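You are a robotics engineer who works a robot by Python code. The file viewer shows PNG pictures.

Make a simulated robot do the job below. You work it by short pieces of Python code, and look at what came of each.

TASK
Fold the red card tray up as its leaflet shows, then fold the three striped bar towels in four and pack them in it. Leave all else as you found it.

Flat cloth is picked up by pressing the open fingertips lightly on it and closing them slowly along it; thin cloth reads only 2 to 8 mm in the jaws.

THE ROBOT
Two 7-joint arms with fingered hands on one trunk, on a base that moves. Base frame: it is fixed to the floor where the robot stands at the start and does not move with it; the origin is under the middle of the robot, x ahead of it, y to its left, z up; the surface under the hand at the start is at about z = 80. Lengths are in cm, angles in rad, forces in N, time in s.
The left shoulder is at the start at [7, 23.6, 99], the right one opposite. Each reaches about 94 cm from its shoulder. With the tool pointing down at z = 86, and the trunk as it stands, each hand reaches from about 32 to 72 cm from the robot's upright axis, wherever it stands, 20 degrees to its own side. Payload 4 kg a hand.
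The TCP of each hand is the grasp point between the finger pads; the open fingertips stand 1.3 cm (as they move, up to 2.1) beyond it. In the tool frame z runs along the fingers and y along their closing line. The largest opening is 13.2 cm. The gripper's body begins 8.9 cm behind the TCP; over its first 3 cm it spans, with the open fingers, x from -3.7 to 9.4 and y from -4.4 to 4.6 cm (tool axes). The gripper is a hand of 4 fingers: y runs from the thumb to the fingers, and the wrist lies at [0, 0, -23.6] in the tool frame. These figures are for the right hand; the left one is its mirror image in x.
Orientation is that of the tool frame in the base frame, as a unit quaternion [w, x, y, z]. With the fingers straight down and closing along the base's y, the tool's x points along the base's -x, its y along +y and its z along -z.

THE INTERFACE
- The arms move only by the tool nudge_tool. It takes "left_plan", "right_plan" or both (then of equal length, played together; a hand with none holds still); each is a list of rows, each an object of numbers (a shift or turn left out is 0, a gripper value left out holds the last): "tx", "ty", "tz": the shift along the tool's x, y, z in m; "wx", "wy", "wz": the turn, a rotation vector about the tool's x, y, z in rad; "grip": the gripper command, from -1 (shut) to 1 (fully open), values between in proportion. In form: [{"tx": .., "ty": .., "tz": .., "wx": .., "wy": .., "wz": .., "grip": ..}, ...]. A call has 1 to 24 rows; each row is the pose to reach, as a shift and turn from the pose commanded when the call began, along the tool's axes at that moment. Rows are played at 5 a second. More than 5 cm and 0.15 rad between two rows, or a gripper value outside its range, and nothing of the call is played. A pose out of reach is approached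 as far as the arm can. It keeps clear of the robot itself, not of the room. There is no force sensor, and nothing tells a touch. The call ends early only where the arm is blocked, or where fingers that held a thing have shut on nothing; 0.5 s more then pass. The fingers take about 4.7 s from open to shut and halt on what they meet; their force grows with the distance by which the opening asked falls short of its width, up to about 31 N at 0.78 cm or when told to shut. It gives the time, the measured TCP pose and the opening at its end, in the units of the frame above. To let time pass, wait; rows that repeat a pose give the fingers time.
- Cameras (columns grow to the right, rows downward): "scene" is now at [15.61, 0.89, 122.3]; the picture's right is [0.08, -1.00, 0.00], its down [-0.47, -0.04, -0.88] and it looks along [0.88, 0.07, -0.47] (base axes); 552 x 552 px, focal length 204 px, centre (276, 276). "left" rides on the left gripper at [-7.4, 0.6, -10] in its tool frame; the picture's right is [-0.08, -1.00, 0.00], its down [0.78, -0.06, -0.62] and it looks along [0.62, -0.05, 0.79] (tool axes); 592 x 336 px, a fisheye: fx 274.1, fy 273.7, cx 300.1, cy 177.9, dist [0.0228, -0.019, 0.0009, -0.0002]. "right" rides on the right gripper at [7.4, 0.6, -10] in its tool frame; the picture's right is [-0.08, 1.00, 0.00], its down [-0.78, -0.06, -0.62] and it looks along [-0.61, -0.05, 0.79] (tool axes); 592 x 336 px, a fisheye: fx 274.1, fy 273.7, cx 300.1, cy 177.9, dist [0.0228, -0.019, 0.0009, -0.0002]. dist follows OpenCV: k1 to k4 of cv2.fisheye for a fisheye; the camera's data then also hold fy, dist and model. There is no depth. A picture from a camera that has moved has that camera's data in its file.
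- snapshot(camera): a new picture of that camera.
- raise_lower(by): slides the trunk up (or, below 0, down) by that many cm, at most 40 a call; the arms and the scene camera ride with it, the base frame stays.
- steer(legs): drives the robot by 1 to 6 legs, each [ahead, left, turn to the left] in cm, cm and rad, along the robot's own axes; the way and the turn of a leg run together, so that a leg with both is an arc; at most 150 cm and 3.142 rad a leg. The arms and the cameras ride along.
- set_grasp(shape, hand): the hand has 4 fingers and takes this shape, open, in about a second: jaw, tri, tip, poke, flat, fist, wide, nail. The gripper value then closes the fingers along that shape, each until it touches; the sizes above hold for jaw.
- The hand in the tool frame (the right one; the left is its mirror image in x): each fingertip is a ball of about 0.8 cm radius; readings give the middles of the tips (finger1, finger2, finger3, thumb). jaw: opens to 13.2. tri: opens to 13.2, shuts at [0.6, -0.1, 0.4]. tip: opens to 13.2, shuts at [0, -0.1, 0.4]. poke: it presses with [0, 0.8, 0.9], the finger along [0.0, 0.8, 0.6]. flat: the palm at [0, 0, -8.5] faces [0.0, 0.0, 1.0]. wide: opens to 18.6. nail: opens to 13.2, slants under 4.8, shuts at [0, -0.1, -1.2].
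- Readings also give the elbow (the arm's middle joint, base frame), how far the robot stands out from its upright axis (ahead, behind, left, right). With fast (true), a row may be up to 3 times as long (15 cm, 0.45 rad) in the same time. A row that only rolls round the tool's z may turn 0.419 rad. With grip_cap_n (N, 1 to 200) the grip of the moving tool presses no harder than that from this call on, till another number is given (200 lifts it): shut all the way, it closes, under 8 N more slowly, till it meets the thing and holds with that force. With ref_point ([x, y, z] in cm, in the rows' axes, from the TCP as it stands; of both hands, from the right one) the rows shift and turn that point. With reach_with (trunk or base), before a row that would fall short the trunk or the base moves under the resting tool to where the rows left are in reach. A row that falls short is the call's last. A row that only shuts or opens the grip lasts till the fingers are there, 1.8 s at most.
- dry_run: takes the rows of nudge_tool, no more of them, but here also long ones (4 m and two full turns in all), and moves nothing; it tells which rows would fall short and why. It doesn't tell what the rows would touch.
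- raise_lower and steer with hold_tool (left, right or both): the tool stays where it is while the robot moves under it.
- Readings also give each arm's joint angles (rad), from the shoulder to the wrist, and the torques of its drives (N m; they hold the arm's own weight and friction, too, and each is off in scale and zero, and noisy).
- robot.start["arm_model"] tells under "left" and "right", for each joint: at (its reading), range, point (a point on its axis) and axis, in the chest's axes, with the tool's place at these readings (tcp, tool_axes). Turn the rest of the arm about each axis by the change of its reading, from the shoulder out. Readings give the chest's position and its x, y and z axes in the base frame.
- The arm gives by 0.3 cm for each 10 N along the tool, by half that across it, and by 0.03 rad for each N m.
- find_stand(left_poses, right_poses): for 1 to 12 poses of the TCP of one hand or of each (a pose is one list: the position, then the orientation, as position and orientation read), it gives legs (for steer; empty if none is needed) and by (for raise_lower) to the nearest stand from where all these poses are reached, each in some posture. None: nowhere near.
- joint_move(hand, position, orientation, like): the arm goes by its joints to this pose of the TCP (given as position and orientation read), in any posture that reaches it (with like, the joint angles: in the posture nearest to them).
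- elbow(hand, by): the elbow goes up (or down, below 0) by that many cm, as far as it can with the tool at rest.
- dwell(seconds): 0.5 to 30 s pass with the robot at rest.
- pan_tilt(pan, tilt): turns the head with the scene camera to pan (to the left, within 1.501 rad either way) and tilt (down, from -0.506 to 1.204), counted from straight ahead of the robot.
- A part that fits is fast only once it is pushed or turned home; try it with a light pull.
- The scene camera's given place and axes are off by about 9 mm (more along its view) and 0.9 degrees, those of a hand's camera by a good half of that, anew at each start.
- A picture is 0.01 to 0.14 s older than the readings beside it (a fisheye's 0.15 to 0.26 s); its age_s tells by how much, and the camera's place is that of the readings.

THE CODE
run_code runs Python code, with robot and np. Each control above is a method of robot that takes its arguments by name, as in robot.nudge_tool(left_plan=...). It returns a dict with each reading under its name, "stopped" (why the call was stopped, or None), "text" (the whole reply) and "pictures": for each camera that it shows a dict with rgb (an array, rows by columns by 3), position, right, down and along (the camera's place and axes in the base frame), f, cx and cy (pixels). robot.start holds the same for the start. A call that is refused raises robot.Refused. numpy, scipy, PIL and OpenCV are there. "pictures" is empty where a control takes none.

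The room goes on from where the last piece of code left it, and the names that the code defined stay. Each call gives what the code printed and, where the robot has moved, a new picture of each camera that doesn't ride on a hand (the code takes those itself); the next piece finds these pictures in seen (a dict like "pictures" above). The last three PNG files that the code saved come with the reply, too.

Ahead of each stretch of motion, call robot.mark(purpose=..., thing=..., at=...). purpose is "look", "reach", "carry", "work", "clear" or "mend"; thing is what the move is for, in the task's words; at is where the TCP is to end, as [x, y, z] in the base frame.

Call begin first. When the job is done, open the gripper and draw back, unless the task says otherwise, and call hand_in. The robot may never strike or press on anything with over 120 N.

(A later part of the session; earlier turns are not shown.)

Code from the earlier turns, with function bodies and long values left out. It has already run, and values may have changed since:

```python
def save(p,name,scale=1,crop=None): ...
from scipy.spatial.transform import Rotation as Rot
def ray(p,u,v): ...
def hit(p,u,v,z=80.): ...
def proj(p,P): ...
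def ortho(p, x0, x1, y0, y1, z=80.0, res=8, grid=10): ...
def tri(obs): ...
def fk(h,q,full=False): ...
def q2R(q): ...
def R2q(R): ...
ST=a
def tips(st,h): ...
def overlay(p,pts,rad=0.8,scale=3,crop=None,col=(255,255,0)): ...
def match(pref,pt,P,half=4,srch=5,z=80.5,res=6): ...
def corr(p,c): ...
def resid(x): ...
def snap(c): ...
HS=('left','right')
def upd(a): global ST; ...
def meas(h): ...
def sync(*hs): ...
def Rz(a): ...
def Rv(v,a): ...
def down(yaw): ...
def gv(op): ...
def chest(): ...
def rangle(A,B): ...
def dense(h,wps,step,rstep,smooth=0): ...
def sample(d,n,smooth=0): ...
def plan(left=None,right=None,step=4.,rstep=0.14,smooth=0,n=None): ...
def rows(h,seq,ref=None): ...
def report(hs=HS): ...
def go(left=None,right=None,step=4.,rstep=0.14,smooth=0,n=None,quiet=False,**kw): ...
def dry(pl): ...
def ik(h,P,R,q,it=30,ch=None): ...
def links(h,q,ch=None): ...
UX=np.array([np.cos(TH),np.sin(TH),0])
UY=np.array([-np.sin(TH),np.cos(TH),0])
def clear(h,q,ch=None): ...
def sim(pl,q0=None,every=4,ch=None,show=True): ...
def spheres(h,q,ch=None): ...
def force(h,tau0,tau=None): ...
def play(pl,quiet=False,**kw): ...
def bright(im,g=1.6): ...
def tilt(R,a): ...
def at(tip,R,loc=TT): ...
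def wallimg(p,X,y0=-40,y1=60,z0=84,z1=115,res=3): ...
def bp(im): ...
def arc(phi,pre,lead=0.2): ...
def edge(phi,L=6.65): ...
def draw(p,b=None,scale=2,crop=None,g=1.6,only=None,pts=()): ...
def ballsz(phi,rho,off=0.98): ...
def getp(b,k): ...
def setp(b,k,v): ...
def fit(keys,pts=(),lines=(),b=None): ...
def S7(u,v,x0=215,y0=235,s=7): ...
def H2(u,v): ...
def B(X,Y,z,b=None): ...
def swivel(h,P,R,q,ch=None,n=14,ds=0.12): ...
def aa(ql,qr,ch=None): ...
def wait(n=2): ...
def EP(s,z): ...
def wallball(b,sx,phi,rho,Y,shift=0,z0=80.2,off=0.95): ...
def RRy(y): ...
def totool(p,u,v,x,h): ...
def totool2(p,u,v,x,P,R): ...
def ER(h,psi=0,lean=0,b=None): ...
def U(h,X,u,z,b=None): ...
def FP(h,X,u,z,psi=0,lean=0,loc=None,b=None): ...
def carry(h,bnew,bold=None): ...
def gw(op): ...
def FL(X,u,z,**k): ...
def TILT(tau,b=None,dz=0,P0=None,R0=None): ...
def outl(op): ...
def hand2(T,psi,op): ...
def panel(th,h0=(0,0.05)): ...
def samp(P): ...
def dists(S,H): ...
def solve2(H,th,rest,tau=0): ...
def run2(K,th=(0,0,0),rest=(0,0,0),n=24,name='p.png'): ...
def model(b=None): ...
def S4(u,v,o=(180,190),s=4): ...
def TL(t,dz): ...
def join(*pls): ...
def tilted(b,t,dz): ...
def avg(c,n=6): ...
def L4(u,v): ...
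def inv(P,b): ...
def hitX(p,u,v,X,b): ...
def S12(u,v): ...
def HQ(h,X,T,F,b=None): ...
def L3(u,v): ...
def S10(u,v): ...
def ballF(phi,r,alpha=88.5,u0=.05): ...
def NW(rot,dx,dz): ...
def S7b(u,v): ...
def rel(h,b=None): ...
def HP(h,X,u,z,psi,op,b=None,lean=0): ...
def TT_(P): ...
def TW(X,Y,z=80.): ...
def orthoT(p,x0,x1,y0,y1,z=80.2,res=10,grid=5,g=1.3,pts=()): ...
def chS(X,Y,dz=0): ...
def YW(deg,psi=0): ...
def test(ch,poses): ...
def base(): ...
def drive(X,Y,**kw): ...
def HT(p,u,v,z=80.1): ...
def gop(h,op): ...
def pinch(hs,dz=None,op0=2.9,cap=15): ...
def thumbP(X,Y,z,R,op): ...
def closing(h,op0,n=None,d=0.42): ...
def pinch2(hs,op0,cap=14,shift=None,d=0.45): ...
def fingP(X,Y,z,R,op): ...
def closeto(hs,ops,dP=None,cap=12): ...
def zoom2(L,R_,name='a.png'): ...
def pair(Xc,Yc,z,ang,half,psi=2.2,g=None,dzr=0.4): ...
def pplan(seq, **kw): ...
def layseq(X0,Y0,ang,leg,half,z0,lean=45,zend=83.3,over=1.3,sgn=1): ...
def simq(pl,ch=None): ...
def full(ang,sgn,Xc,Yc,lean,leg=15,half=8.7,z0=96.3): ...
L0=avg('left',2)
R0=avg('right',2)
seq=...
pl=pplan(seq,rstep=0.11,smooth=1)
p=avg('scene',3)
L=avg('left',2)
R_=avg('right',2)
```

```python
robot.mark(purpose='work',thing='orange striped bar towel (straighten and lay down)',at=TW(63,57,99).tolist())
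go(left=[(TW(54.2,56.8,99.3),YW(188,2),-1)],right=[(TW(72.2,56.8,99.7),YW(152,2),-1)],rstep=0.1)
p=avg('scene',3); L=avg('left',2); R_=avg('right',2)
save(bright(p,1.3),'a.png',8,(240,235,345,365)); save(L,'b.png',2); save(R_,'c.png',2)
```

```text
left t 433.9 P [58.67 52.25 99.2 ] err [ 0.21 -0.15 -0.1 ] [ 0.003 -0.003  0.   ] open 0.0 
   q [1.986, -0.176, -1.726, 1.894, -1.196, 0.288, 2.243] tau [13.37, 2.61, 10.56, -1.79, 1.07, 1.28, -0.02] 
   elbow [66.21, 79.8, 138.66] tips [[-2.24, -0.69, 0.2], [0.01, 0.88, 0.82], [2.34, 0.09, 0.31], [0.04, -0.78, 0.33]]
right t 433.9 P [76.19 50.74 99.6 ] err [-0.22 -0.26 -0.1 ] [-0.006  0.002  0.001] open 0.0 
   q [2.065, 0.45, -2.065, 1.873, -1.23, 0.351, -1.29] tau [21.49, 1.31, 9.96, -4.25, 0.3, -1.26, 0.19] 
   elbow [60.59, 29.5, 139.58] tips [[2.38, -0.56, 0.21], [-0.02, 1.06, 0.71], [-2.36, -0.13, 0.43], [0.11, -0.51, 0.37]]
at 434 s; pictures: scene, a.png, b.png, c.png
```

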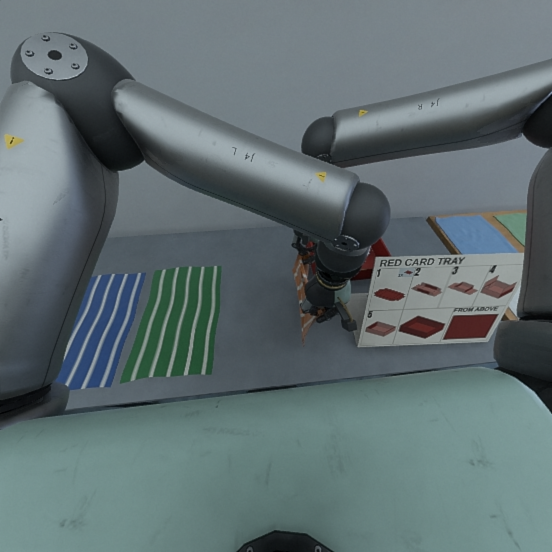

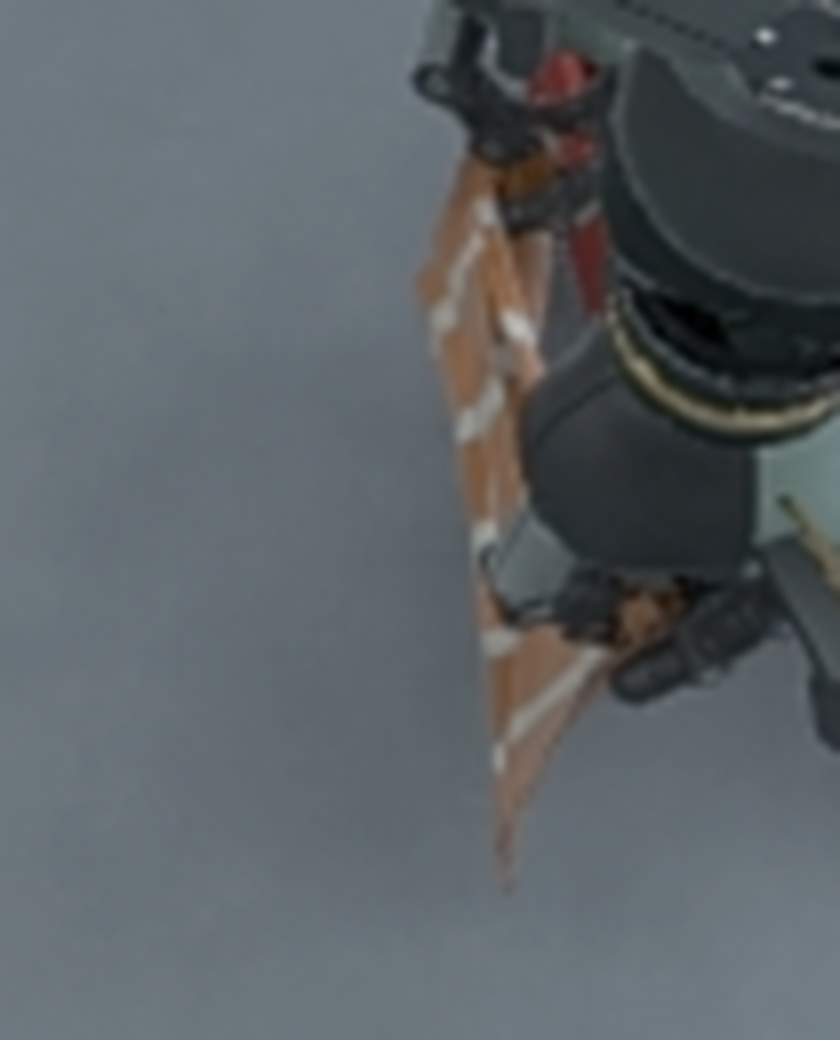

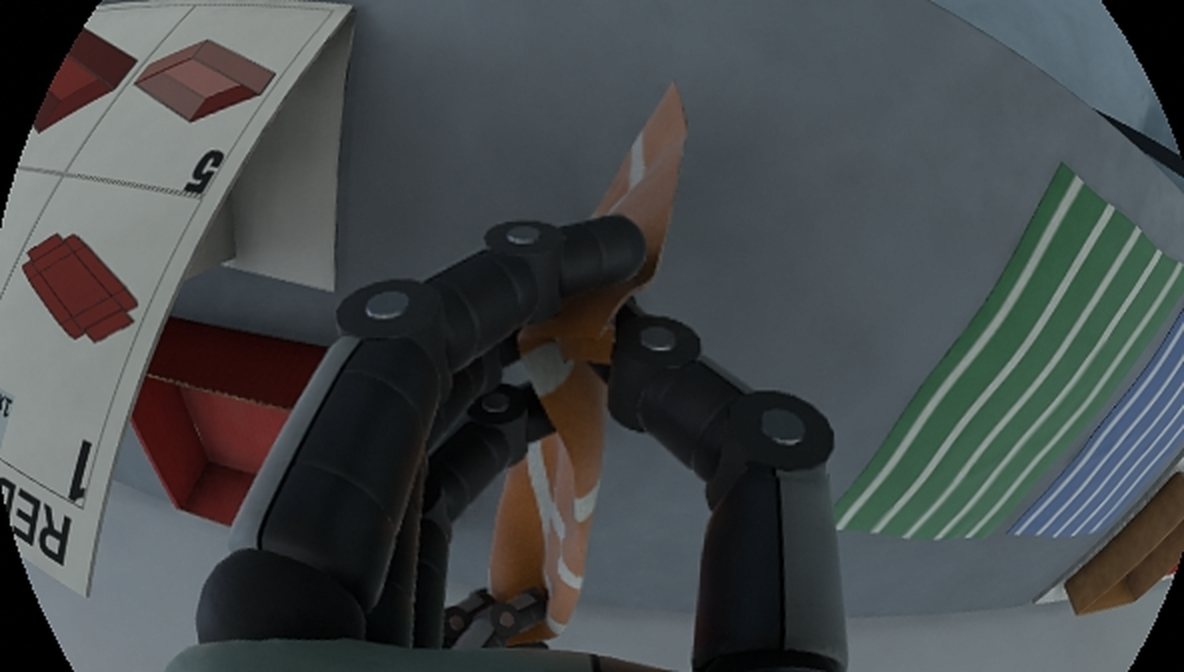

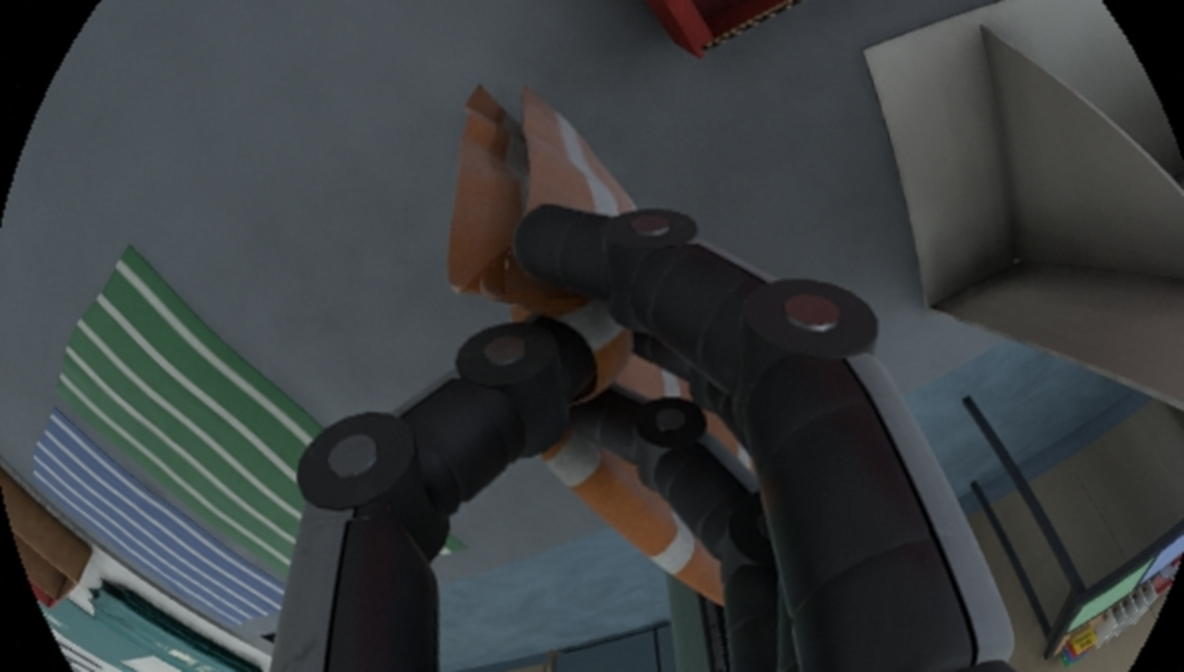

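```python
def LY(yaw,lean): return Rot.from_rotvec(-np.radians(lean)*UX).as_matrix()@YW(yaw,0)
path=[(58.8,96.7,4),(66.3,90,10),(72.4,85.3,16),(75.2,83.4,17)]
pl=plan(left=[(TW(54.35,Y,z),LY(188,l),-1,1.6) for Y,z,l in path],right=[(TW(72.05,Y,z+.4),LY(152,l),-1,1.6) for Y,z,l in path],rstep=0.11,smooth=1)
me,mm,mc,mg,q=simq(pl); print(me,mm,mc,q['right'])
ok=play(pl)
p=avg('scene',3); L=avg('left',2); R_=avg('right',2)
save(np.hstack([orthoT(q,44,84,48,88,80.2,12) for q in (L,p,R_)]),'a.png')
save(L,'b.png',2); save(R_,'c.png',2)
```

```text
1.2336645756841e-05 1.6424294259302474 [14.16750873 27.76054038 10.07251296] [ 1.68104921 -0.37532192 -2.23502409  1.11242498 -1.27857761  0.36972074 -1.19674425]
left t 438.1 P [60.24 70.77 83.28] err [ 0.2   0.03 -0.12] [ 0.    -0.004  0.002] open 0.0 
   q [1.646, 0.522, -2.152, 2.302, -0.798, -0.332, 1.735] tau [13.22, -0.24, 6.54, 1.74, 0.95, 1.1, -0.04] 
   elbow [68.62, 103.8, 126.1] tips [[-2.24, -0.69, 0.2], [0.01, 0.88, 0.82], [2.34, 0.09, 0.31], [0.04, -0.78, 0.33]]
right t 438.1 P [77.52 69.39 83.67] err [-0.17  0.03 -0.13] [-0.002  0.003 -0.002] open 0.0 
   q [1.688, -0.36, -2.224, 1.147, -1.278, 0.356, -1.178] tau [22.13, 3.85, 6.09, -3.63, -0.39, -1.05, 0.15] 
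   elbow [65.0, 56.38, 127.32] tips [[2.38, -0.56, 0.21], [-0.02, 1.06, 0.71], [-2.3, -0.32, 0.4], [0.01, -0.47, 0.23]]
at 438 s; pictures: scene, a.png, b.png, c.png
```

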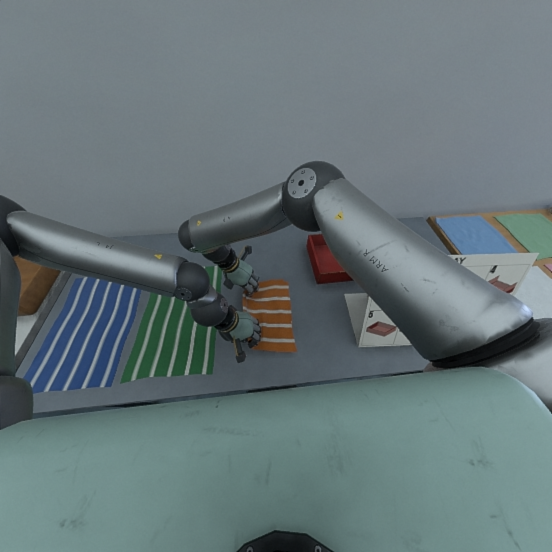

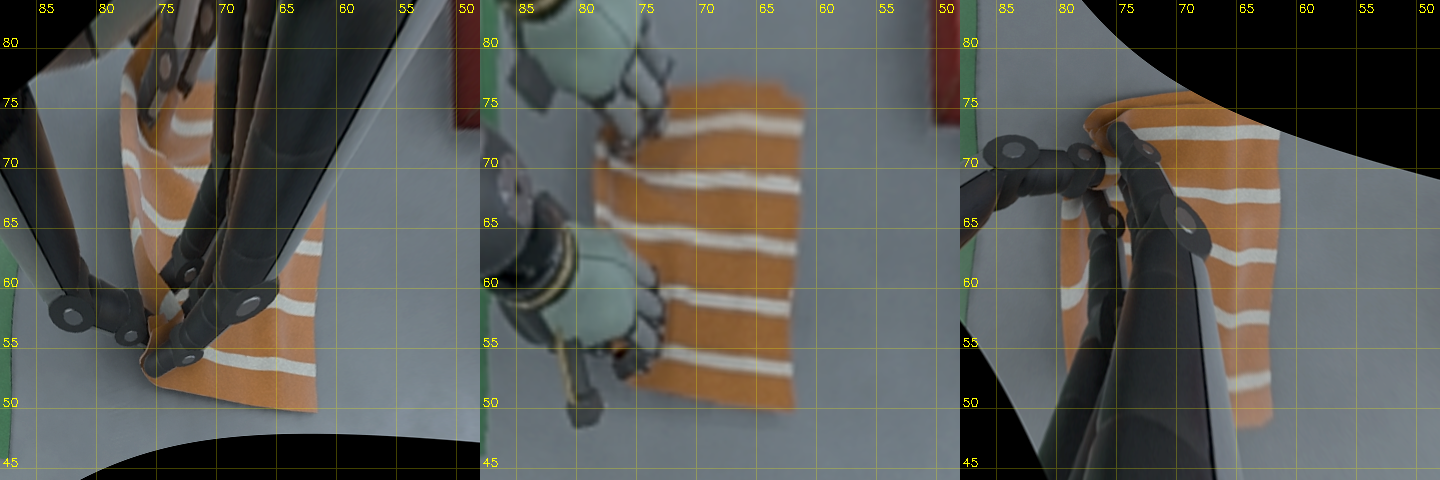

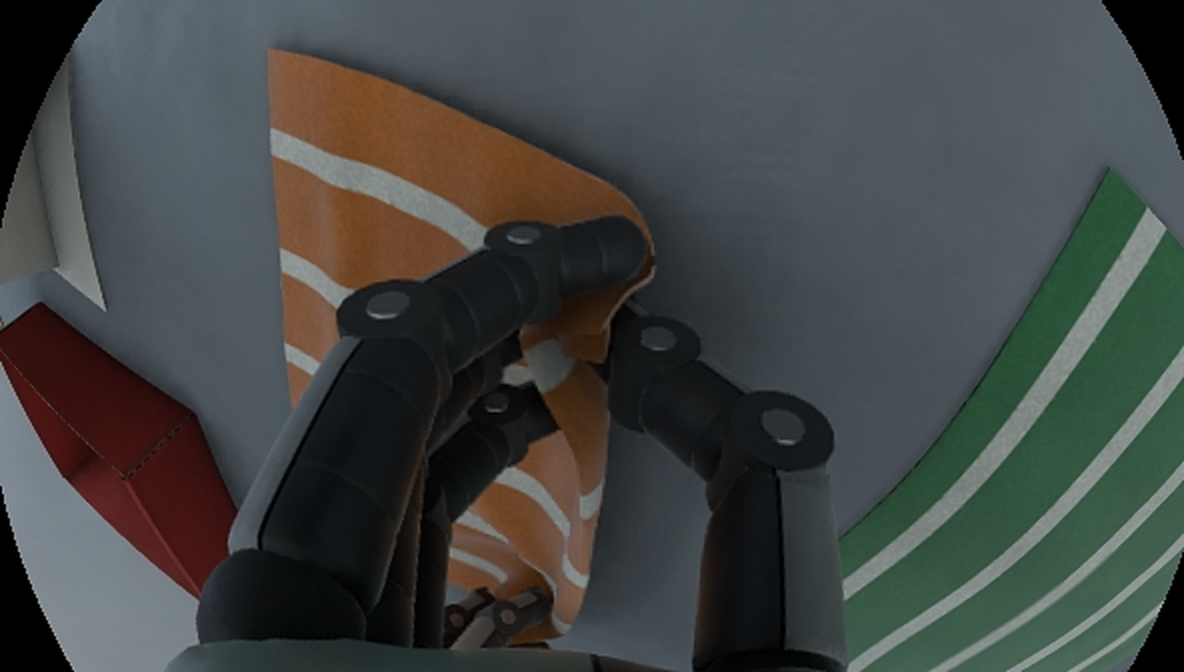

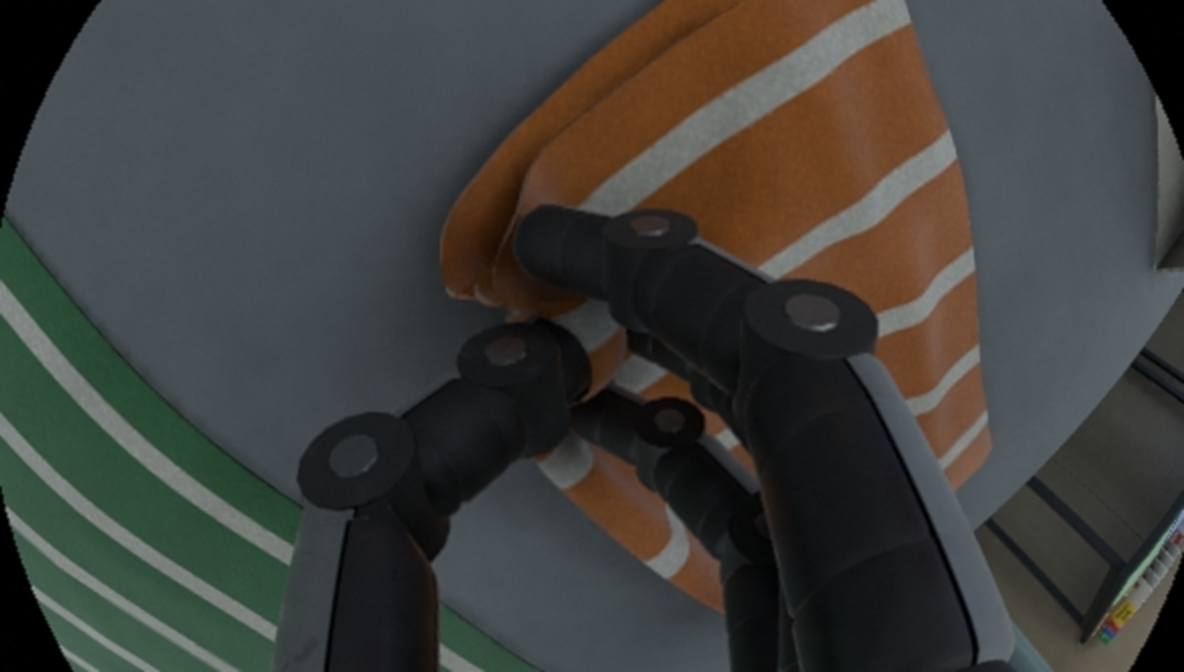

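```python
robot.mark(purpose='clear',thing='orange striped bar towel',at=TW(63,79,88).tolist())
path=[(75.6,83.2,16,1.6,0.1),(78.2,83.2,12,3.2,0.7),(81.0,84.0,7,3.6,1.0),(80,88.5,3,4.5,1.6)]
pl=plan(left=[(TW(54.2,Y,z),LY(188 if i<3 else 175,l),gop('left',o),s) for i,(Y,z,l,o,s) in enumerate(path)],right=[(TW(72.3,Y-(0 if i<3 else 3),z+.4),LY(152 if i<3 else 140,l),gop('right',o),s) for i,(Y,z,l,o,s) in enumerate(path)],rstep=0.11)
me,mm,mc,mg,q=simq(pl); print(len(pl['left']),me,mm,mc,q['right'])
ok=play(pl)
p=avg('scene',3); L=avg('left',2); R_=avg('right',2)
save(np.hstack([orthoT(q,44,84,52,92,80.3,12) for q in (L,p,R_)]),'a.png')
save(L,'b.png',2); save(R_,'c.png',2)
```

```text
16 4.626315141819708e-05 1.7706642790774048 [19.92762203 27.6877589   9.94214679] [ 1.75338805 -0.11184206 -2.0095366   1.38395662 -1.20190908  0.25759478 -0.94608063]
left t 441.8 P [60.28 75.56 88.48] err [ 0.01  0.03 -0.02] [ 0.002 -0.002 -0.001] open 4.38 
   q [1.868, 0.412, -2.115, 2.398, -1.038, -0.129, 1.789] tau [15.17, -0.09, 6.96, -0.85, 0.05, 0.15, -0.06] 
   elbow [68.81, 100.31, 133.41] tips [[-2.3, 3.16, 0.48], [0.0, 3.16, 0.45], [2.3, 3.06, 0.55], [0.0, -3.26, 0.41]]
right t 441.8 P [78.13 70.97 88.78] err [ 0.05 -0.16 -0.12] [ 0.001 -0.003  0.   ] open 4.26 
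   q [1.756, -0.106, -2.002, 1.398, -1.208, 0.248, -0.939] tau [21.05, 2.19, 9.32, -1.66, -0.14, 0.02, 0.02] 
   elbow [66.7, 48.2, 130.3] tips [[2.31, 3.08, 0.65], [0.01, 3.03, 0.61], [-2.26, 3.06, 0.55], [-0.15, -3.21, 0.39]]
at 442 s; pictures: scene, a.png, b.png, c.png
```

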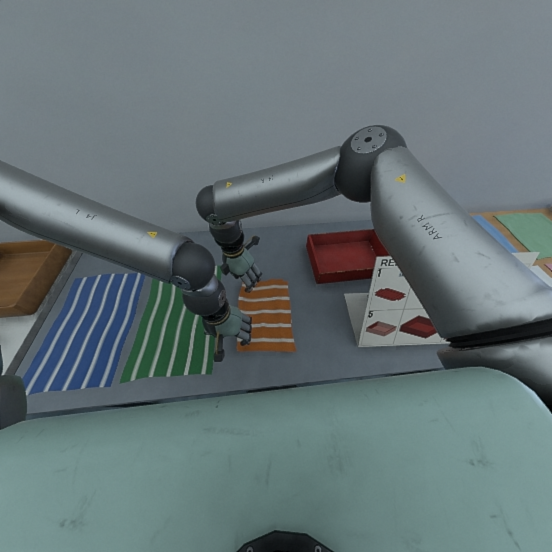

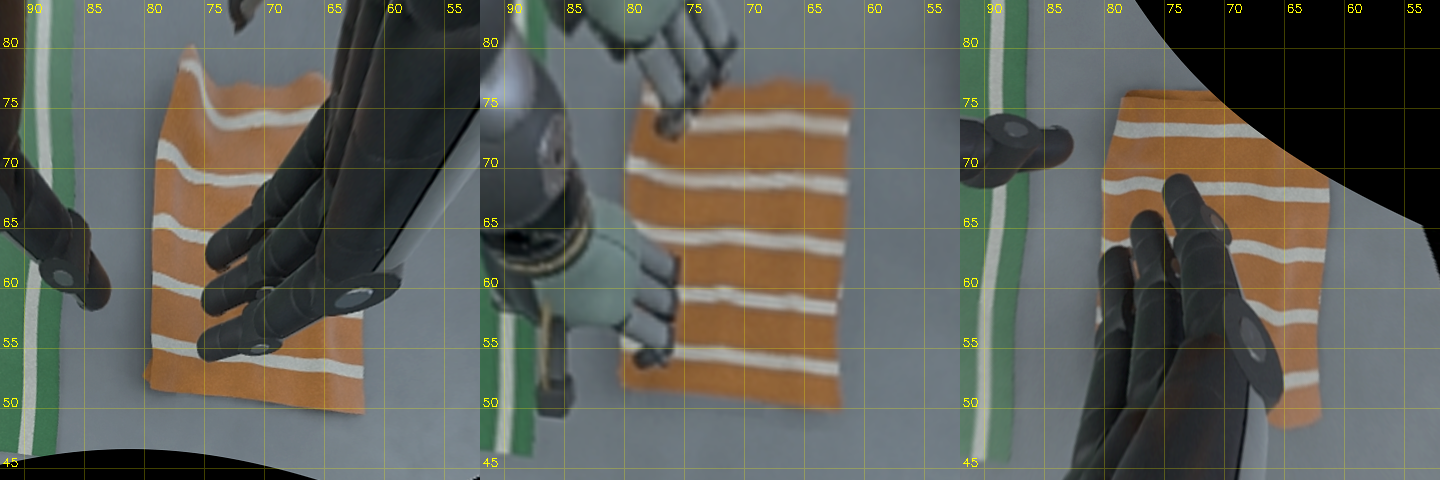

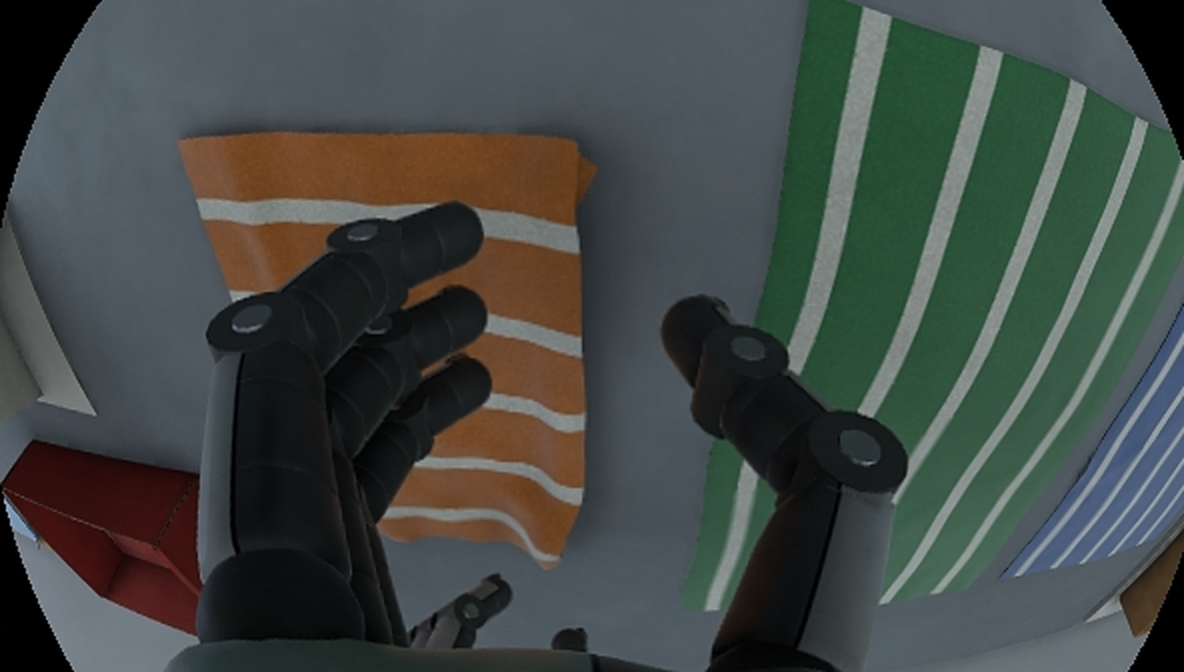

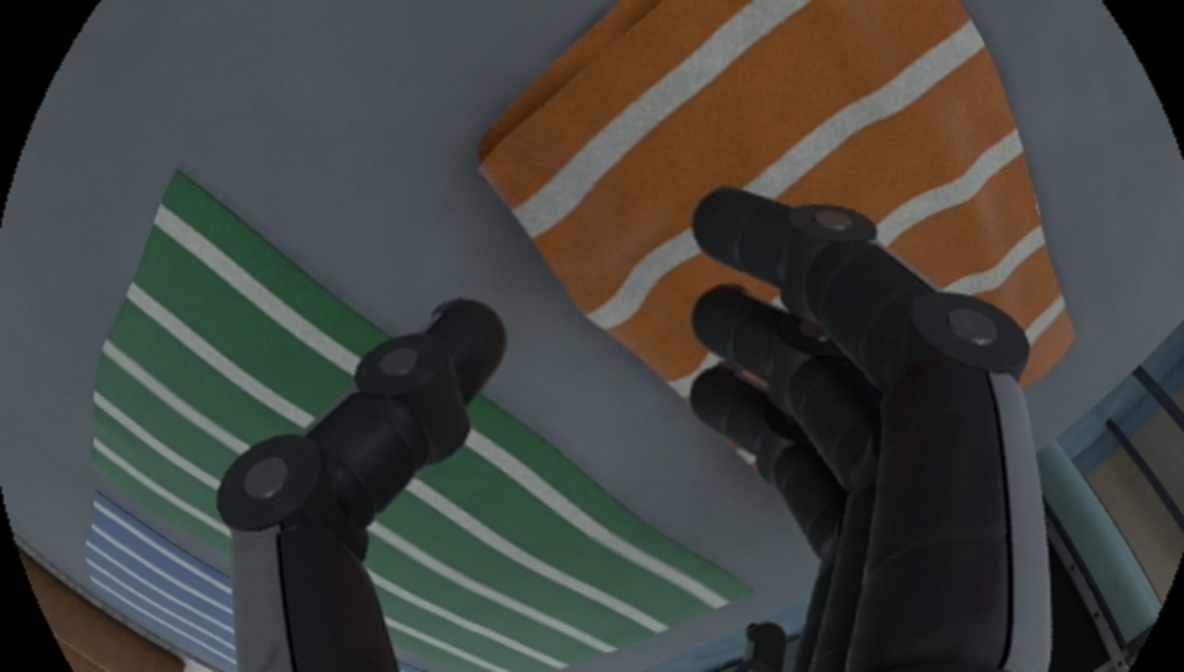

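```python
op=7.5
robot.mark(purpose='reach',thing='orange striped bar towel (middle stripe)',at=TW(63,71,82).tolist())
RP=YW(87,2.2)
W={'left':[(TW(57,80.3,89),YW(148,2),gop('left',5.5)),(TW(60.5,79.8,88),YW(115,2),gop('left',6.6)),(TW(63.4,78.0,85.2),RP,gop('left',op)),(TW(63.5,77.9,83.6),RP,gop('left',op),1.2)],
   'right':[(TW(71,70,89.4),YW(122,2),gop('right',5.5)),(TW(67,65,88.4),YW(103,2),gop('right',6.6)),(TW(62.8,63.7,85.6),RP,gop('right',op)),(TW(62.7,63.8,84.0),RP,gop('right',op),1.2)]}
pl=plan(**W,rstep=0.14,smooth=1); me,mm,mc,mg,q=simq(pl); print(len(pl['left']),me,mm,mc,q['right']); dry(pl)
```

```text
13 2.6964002769078583e-06 4.13105983068478 [10.5768861  29.37268301 10.79113917] [ 1.5996852   0.35686135 -1.94074846  1.95709449 -1.22345347 -0.06974123  0.05735023]
every row is in reach
left fingertips at the last pose, as now bent (base frame): [[66.7, 75.4, 83.2], [66.4, 73.1, 83.2], [66.1, 70.8, 83.1], [72.6, 72.3, 83.1]]
right fingertips at the last pose, as now bent (base frame): [[64.2, 56.8, 83.4], [64.5, 59.0, 83.4], [64.8, 61.3, 83.4], [70.7, 58.2, 83.4]]
at 442 s; pictures: scene
```

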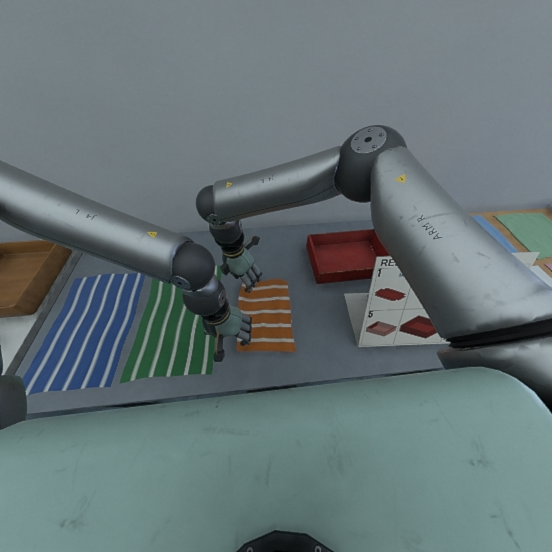

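```python
play(pl)
p=avg('scene',3); L=avg('left',3); R_=avg('right',3)
save(np.hstack([orthoT(q,46,82,55,87,80.4,16) for q in (L,p,R_)]),'a.png')
save(bright(L,1.3),'b.png',2); save(bright(R_,1.5),'c.png',2)
```

```text
left t 445.4 P [69.48 72.66 83.54] err [ 0.1  -0.06 -0.06] [ 0.002 -0.     0.002] open 7.51 
   q [1.838, 0.243, -2.265, 1.981, -0.897, 0.044, 0.026] tau [18.24, 0.78, 7.57, -1.21, -0.01, 0.04, -0.04] 
   elbow [69.98, 94.7, 132.7] tips [[-2.25, 4.56, 0.51], [0.05, 4.52, 0.51], [2.44, 4.64, 0.56], [-0.01, -4.74, 0.39]]
right t 445.4 P [67.49 58.61 83.98] err [ 0.01 -0.11 -0.02] [-0.001 -0.    -0.003] open 7.48 
   q [1.6, 0.36, -1.944, 1.969, -1.222, -0.077, 0.066] tau [19.04, 0.45, 9.85, 1.07, -0.08, 0.11, 0.09] 
   elbow [65.1, 32.3, 125.41] tips [[2.35, 4.48, 0.54], [0.04, 4.53, 0.64], [-2.28, 4.56, 0.64], [0.01, -4.59, 0.3]]
at 445 s; pictures: scene, a.png, b.png, c.png
```

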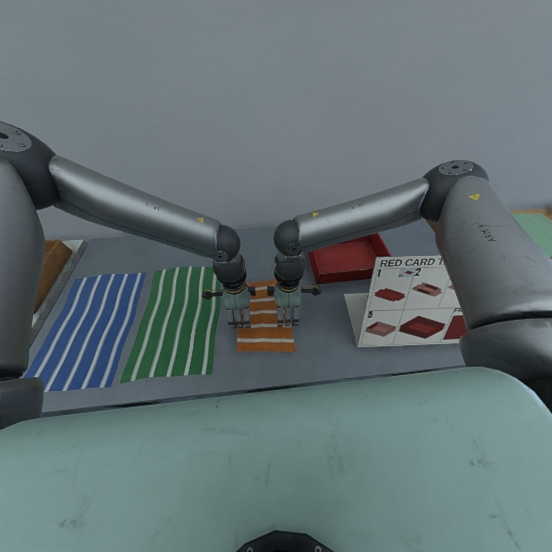

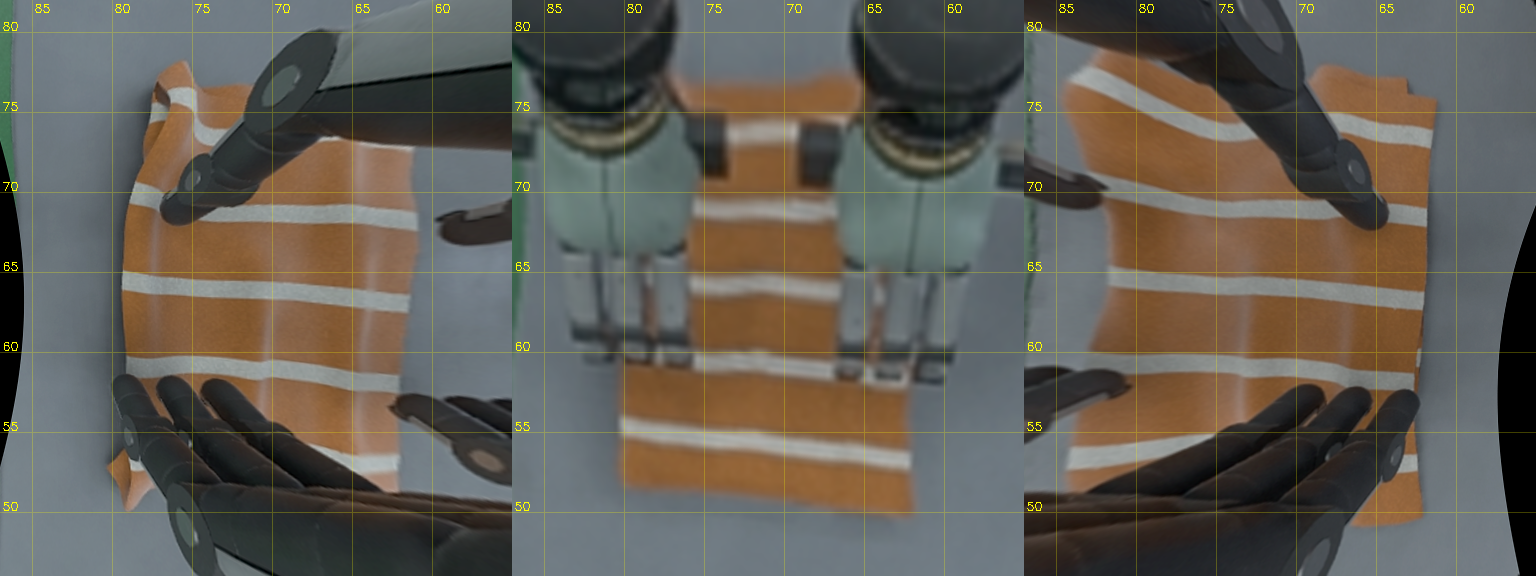

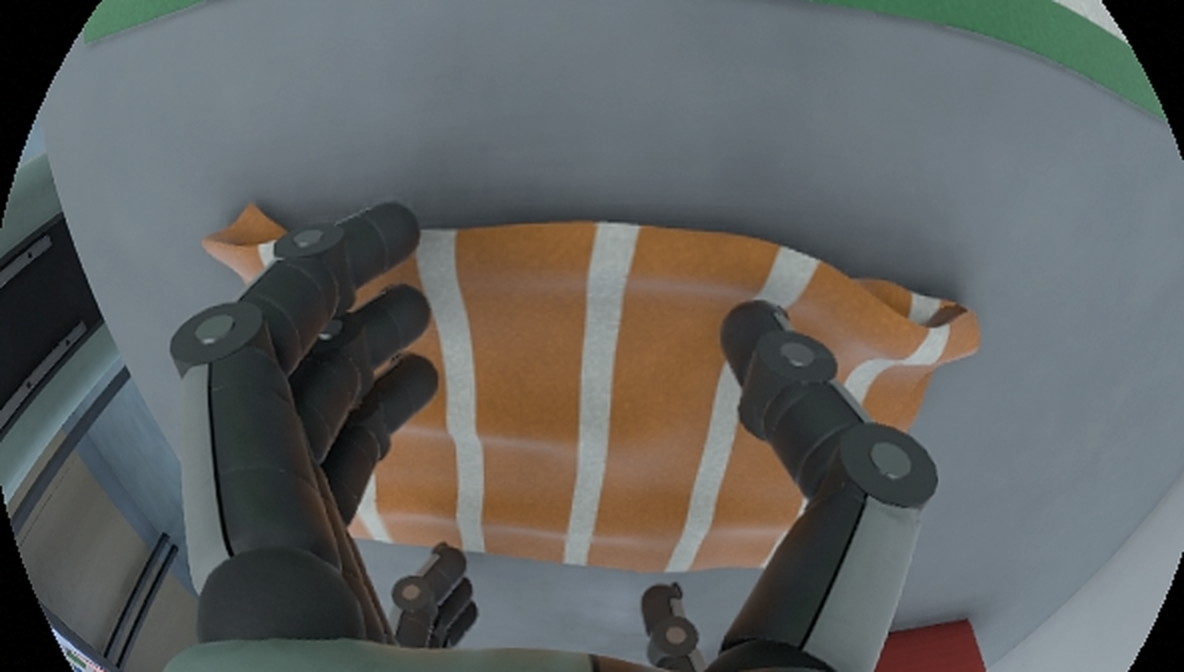

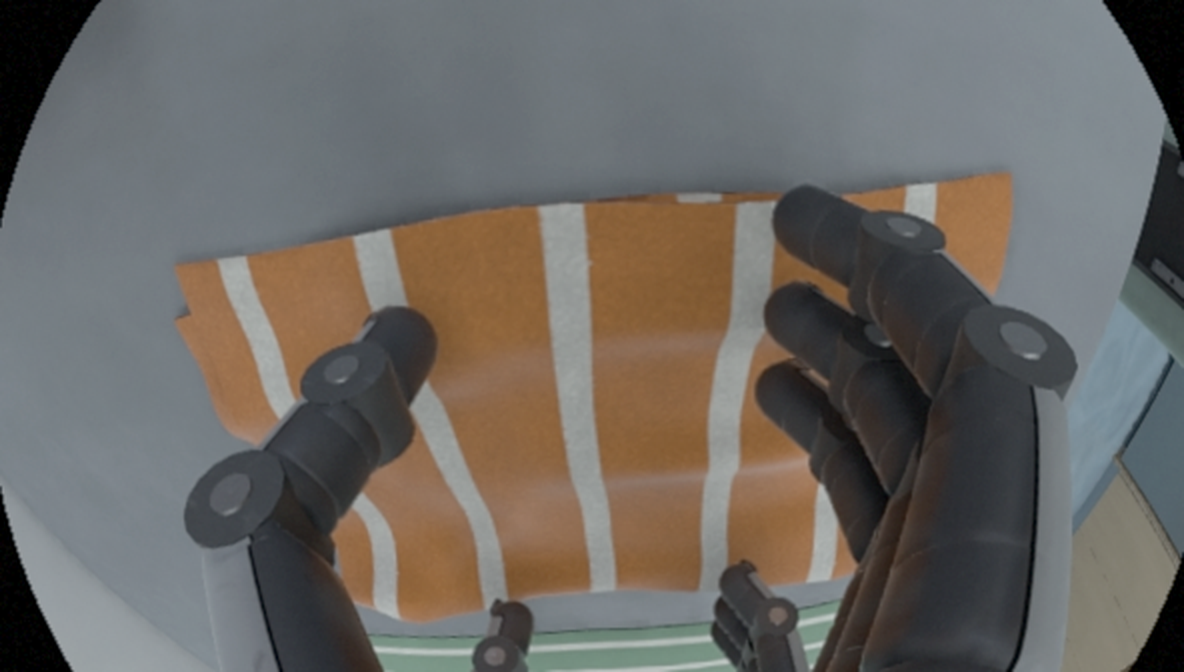

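```python
robot.mark(purpose='work',thing='orange striped bar towel (pinch both layers at the middle stripe)',at=TW(63,71,81.3).tolist())
go(left=[(TW(63.6,77.9,81.1),RP,gop('left',op))],right=[(TW(62.9,63.9,81.3),RP,gop('right',op))],step=0.8)
closeto(HS,[7.0,6.5,6.0,5.5,5.0,4.5,4.0],cap=15)
p=avg('scene',2); L=avg('left',2); R_=avg('right',2)
save(bright(L,1.3),'b.png',2); save(bright(R_,1.5),'c.png',2)
```

```text
left t 446.7 P [69.54 72.65 81.38] err [ 0.06 -0.06  0.28] [ 0.001 -0.012  0.003] open 7.43 
   q [1.74, 0.264, -2.227, 1.934, -0.944, -0.024, -0.019] tau [14.98, 0.01, 5.65, -0.81, 0.45, 0.29, -0.1] 
   elbow [70.51, 95.3, 129.59] tips [[-2.25, 4.56, 0.51], [0.05, 4.52, 0.51], [2.44, 4.64, 0.56], [-0.01, -4.74, 0.39]]
right t 446.7 P [67.77 58.75 81.67] err [ 0.08 -0.05  0.37] [ 0.001 -0.014 -0.007] open 7.42 
   q [1.567, 0.339, -1.99, 1.922, -1.173, -0.12, 0.042] tau [15.88, 0.68, 7.26, 1.36, 0.43, 0.04, 0.05] 
   elbow [65.31, 32.99, 124.3] tips [[2.35, 4.48, 0.54], [0.02, 4.51, 0.53], [-2.28, 4.56, 0.64], [0.01, -4.55, 0.34]]
left t 450.6 P [69.5  72.59 81.4 ] err [ 0.02 -0.12  0.3 ] [-0.002 -0.009  0.002] open 4.12 
   q [1.742, 0.264, -2.225, 1.934, -0.944, -0.019, -0.021] tau [15.63, 0.82, 5.08, -1.33, 0.1, -0.3, -0.02] 
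   elbow [70.51, 95.3, 129.59] tips [[-2.33, 2.79, 0.54], [0.07, 2.84, 0.53], [2.33, 2.83, 0.5], [0.02, -2.98, 0.33]]
right t 450.6 P [67.73 58.8  81.69] err [ 0.04 -0.    0.39] [-0.003 -0.01  -0.001] open 4.12 
   q [1.569, 0.333, -1.99, 1.918, -1.176, -0.113, 0.04] tau [15.85, 1.0, 6.26, 0.6, -0.02, -0.36, 0.09] 
   elbow [65.29, 33.1, 124.31] tips [[2.32, 2.76, 0.51], [0.0, 2.89, 0.5], [-2.33, 3.02, 0.5], [-0.06, -2.88, 0.31]]
at 451 s; pictures: scene, b.png, c.png
```

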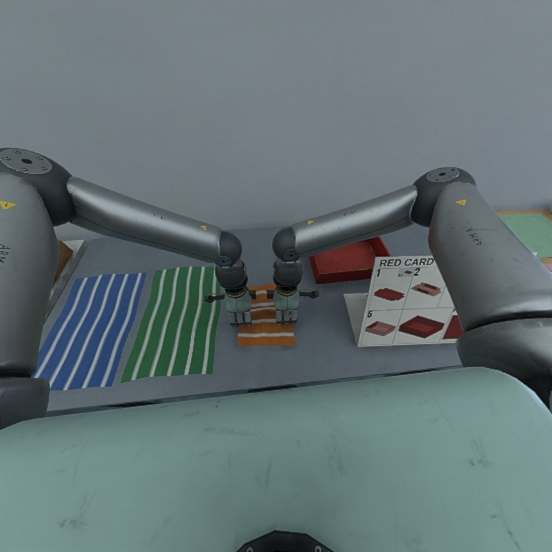

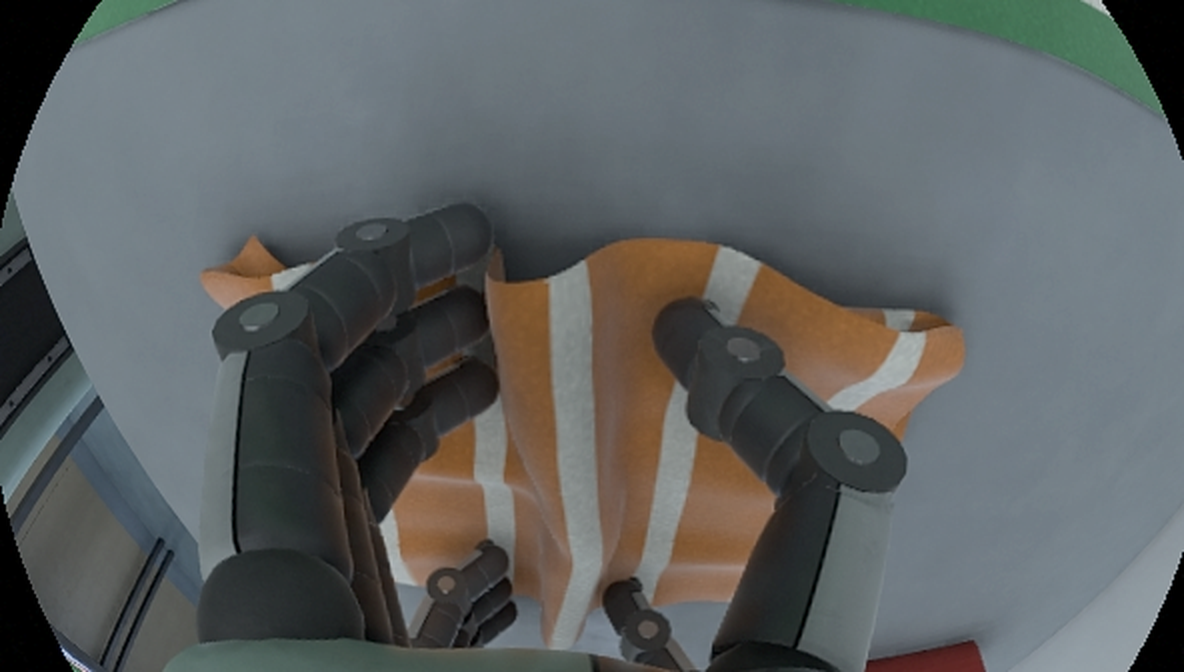

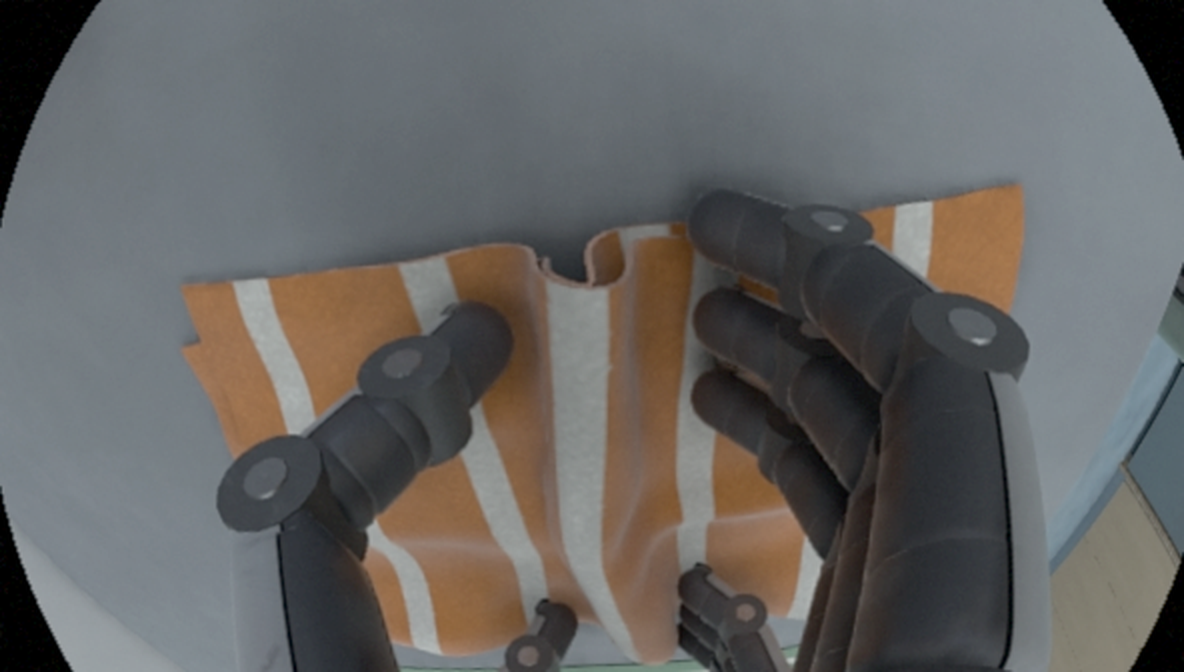

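```python
closeto(HS,[3.5,3.0,2.5,2.0,1.5,1.0,0.5,0,0,0],dP={'left':-0.3*UY+[0,0,0.25],'right':0.3*UY+[0,0,0.3]},cap=13)
go(left=[(TW(63.6,77.6,86.0),RP,-1)],right=[(TW(62.9,64.2,86.4),RP,-1)],step=1.3)
p=avg('scene',2); L=avg('left',2); R_=avg('right',2)
save(bright(L,1.3),'b.png',2); save(bright(R_,1.5),'c.png',2); save(bright(p,1.3),'a.png',8,(205,255,325,365))
```

```text
left t 453.6 P [69.57 72.37 81.35] err [ 0.12 -0.04  0.  ] [ 0.002 -0.     0.002] open 0.71 
   q [1.731, 0.265, -2.204, 1.929, -0.967, -0.012, -0.024] tau [17.61, 0.59, 7.62, -0.6, 0.08, 0.02, -0.06] 
   elbow [70.5, 95.3, 129.11] tips [[-2.32, 0.42, 0.28], [-0.01, 1.28, 0.57], [2.29, 0.57, 0.29], [-0.02, -0.73, 0.02]]
right t 453.6 P [67.81 59.01 81.66] err [ 0.1  -0.09  0.06] [-0.005 -0.001 -0.001] open 0.78 
   q [1.573, 0.326, -1.983, 1.915, -1.183, -0.101, 0.044] tau [18.07, 0.84, 8.65, 1.48, 0.01, 0.04, 0.08] 
   elbow [65.4, 33.3, 124.19] tips [[2.23, 0.63, 0.3], [0.0, 1.33, 0.51], [-2.24, 0.87, 0.34], [0.03, -0.71, 0.07]]
left t 454.9 P [69.56 72.41 86.  ] err [0.11 0.   0.  ] [ 0.002 -0.003  0.002] open 0.66 
   q [1.82, 0.302, -2.143, 2.002, -1.025, 0.054, 0.014] tau [17.01, 0.17, 8.21, -1.55, -0.06, 0.19, -0.07] 
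   elbow [69.89, 96.5, 132.2] tips [[-2.32, 0.49, 0.19], [-0.01, 1.28, 0.57], [2.29, 0.57, 0.29], [-0.03, -0.64, -0.03]]
right t 454.9 P [67.72 59.01 86.41] err [ 0.01 -0.09  0.01] [-0.008 -0.001 -0.001] open 0.5 
   q [1.649, 0.351, -1.916, 1.988, -1.251, -0.026, 0.099] tau [19.22, 0.64, 9.57, 0.88, -0.07, 0.1, 0.0] 
   elbow [65.18, 32.59, 127.1] tips [[2.35, 0.52, 0.32], [0.02, 1.25, 0.59], [-2.34, 0.61, 0.28], [0.03, -0.57, 0.11]]
at 455 s; pictures: scene, b.png, c.png, a.png
```

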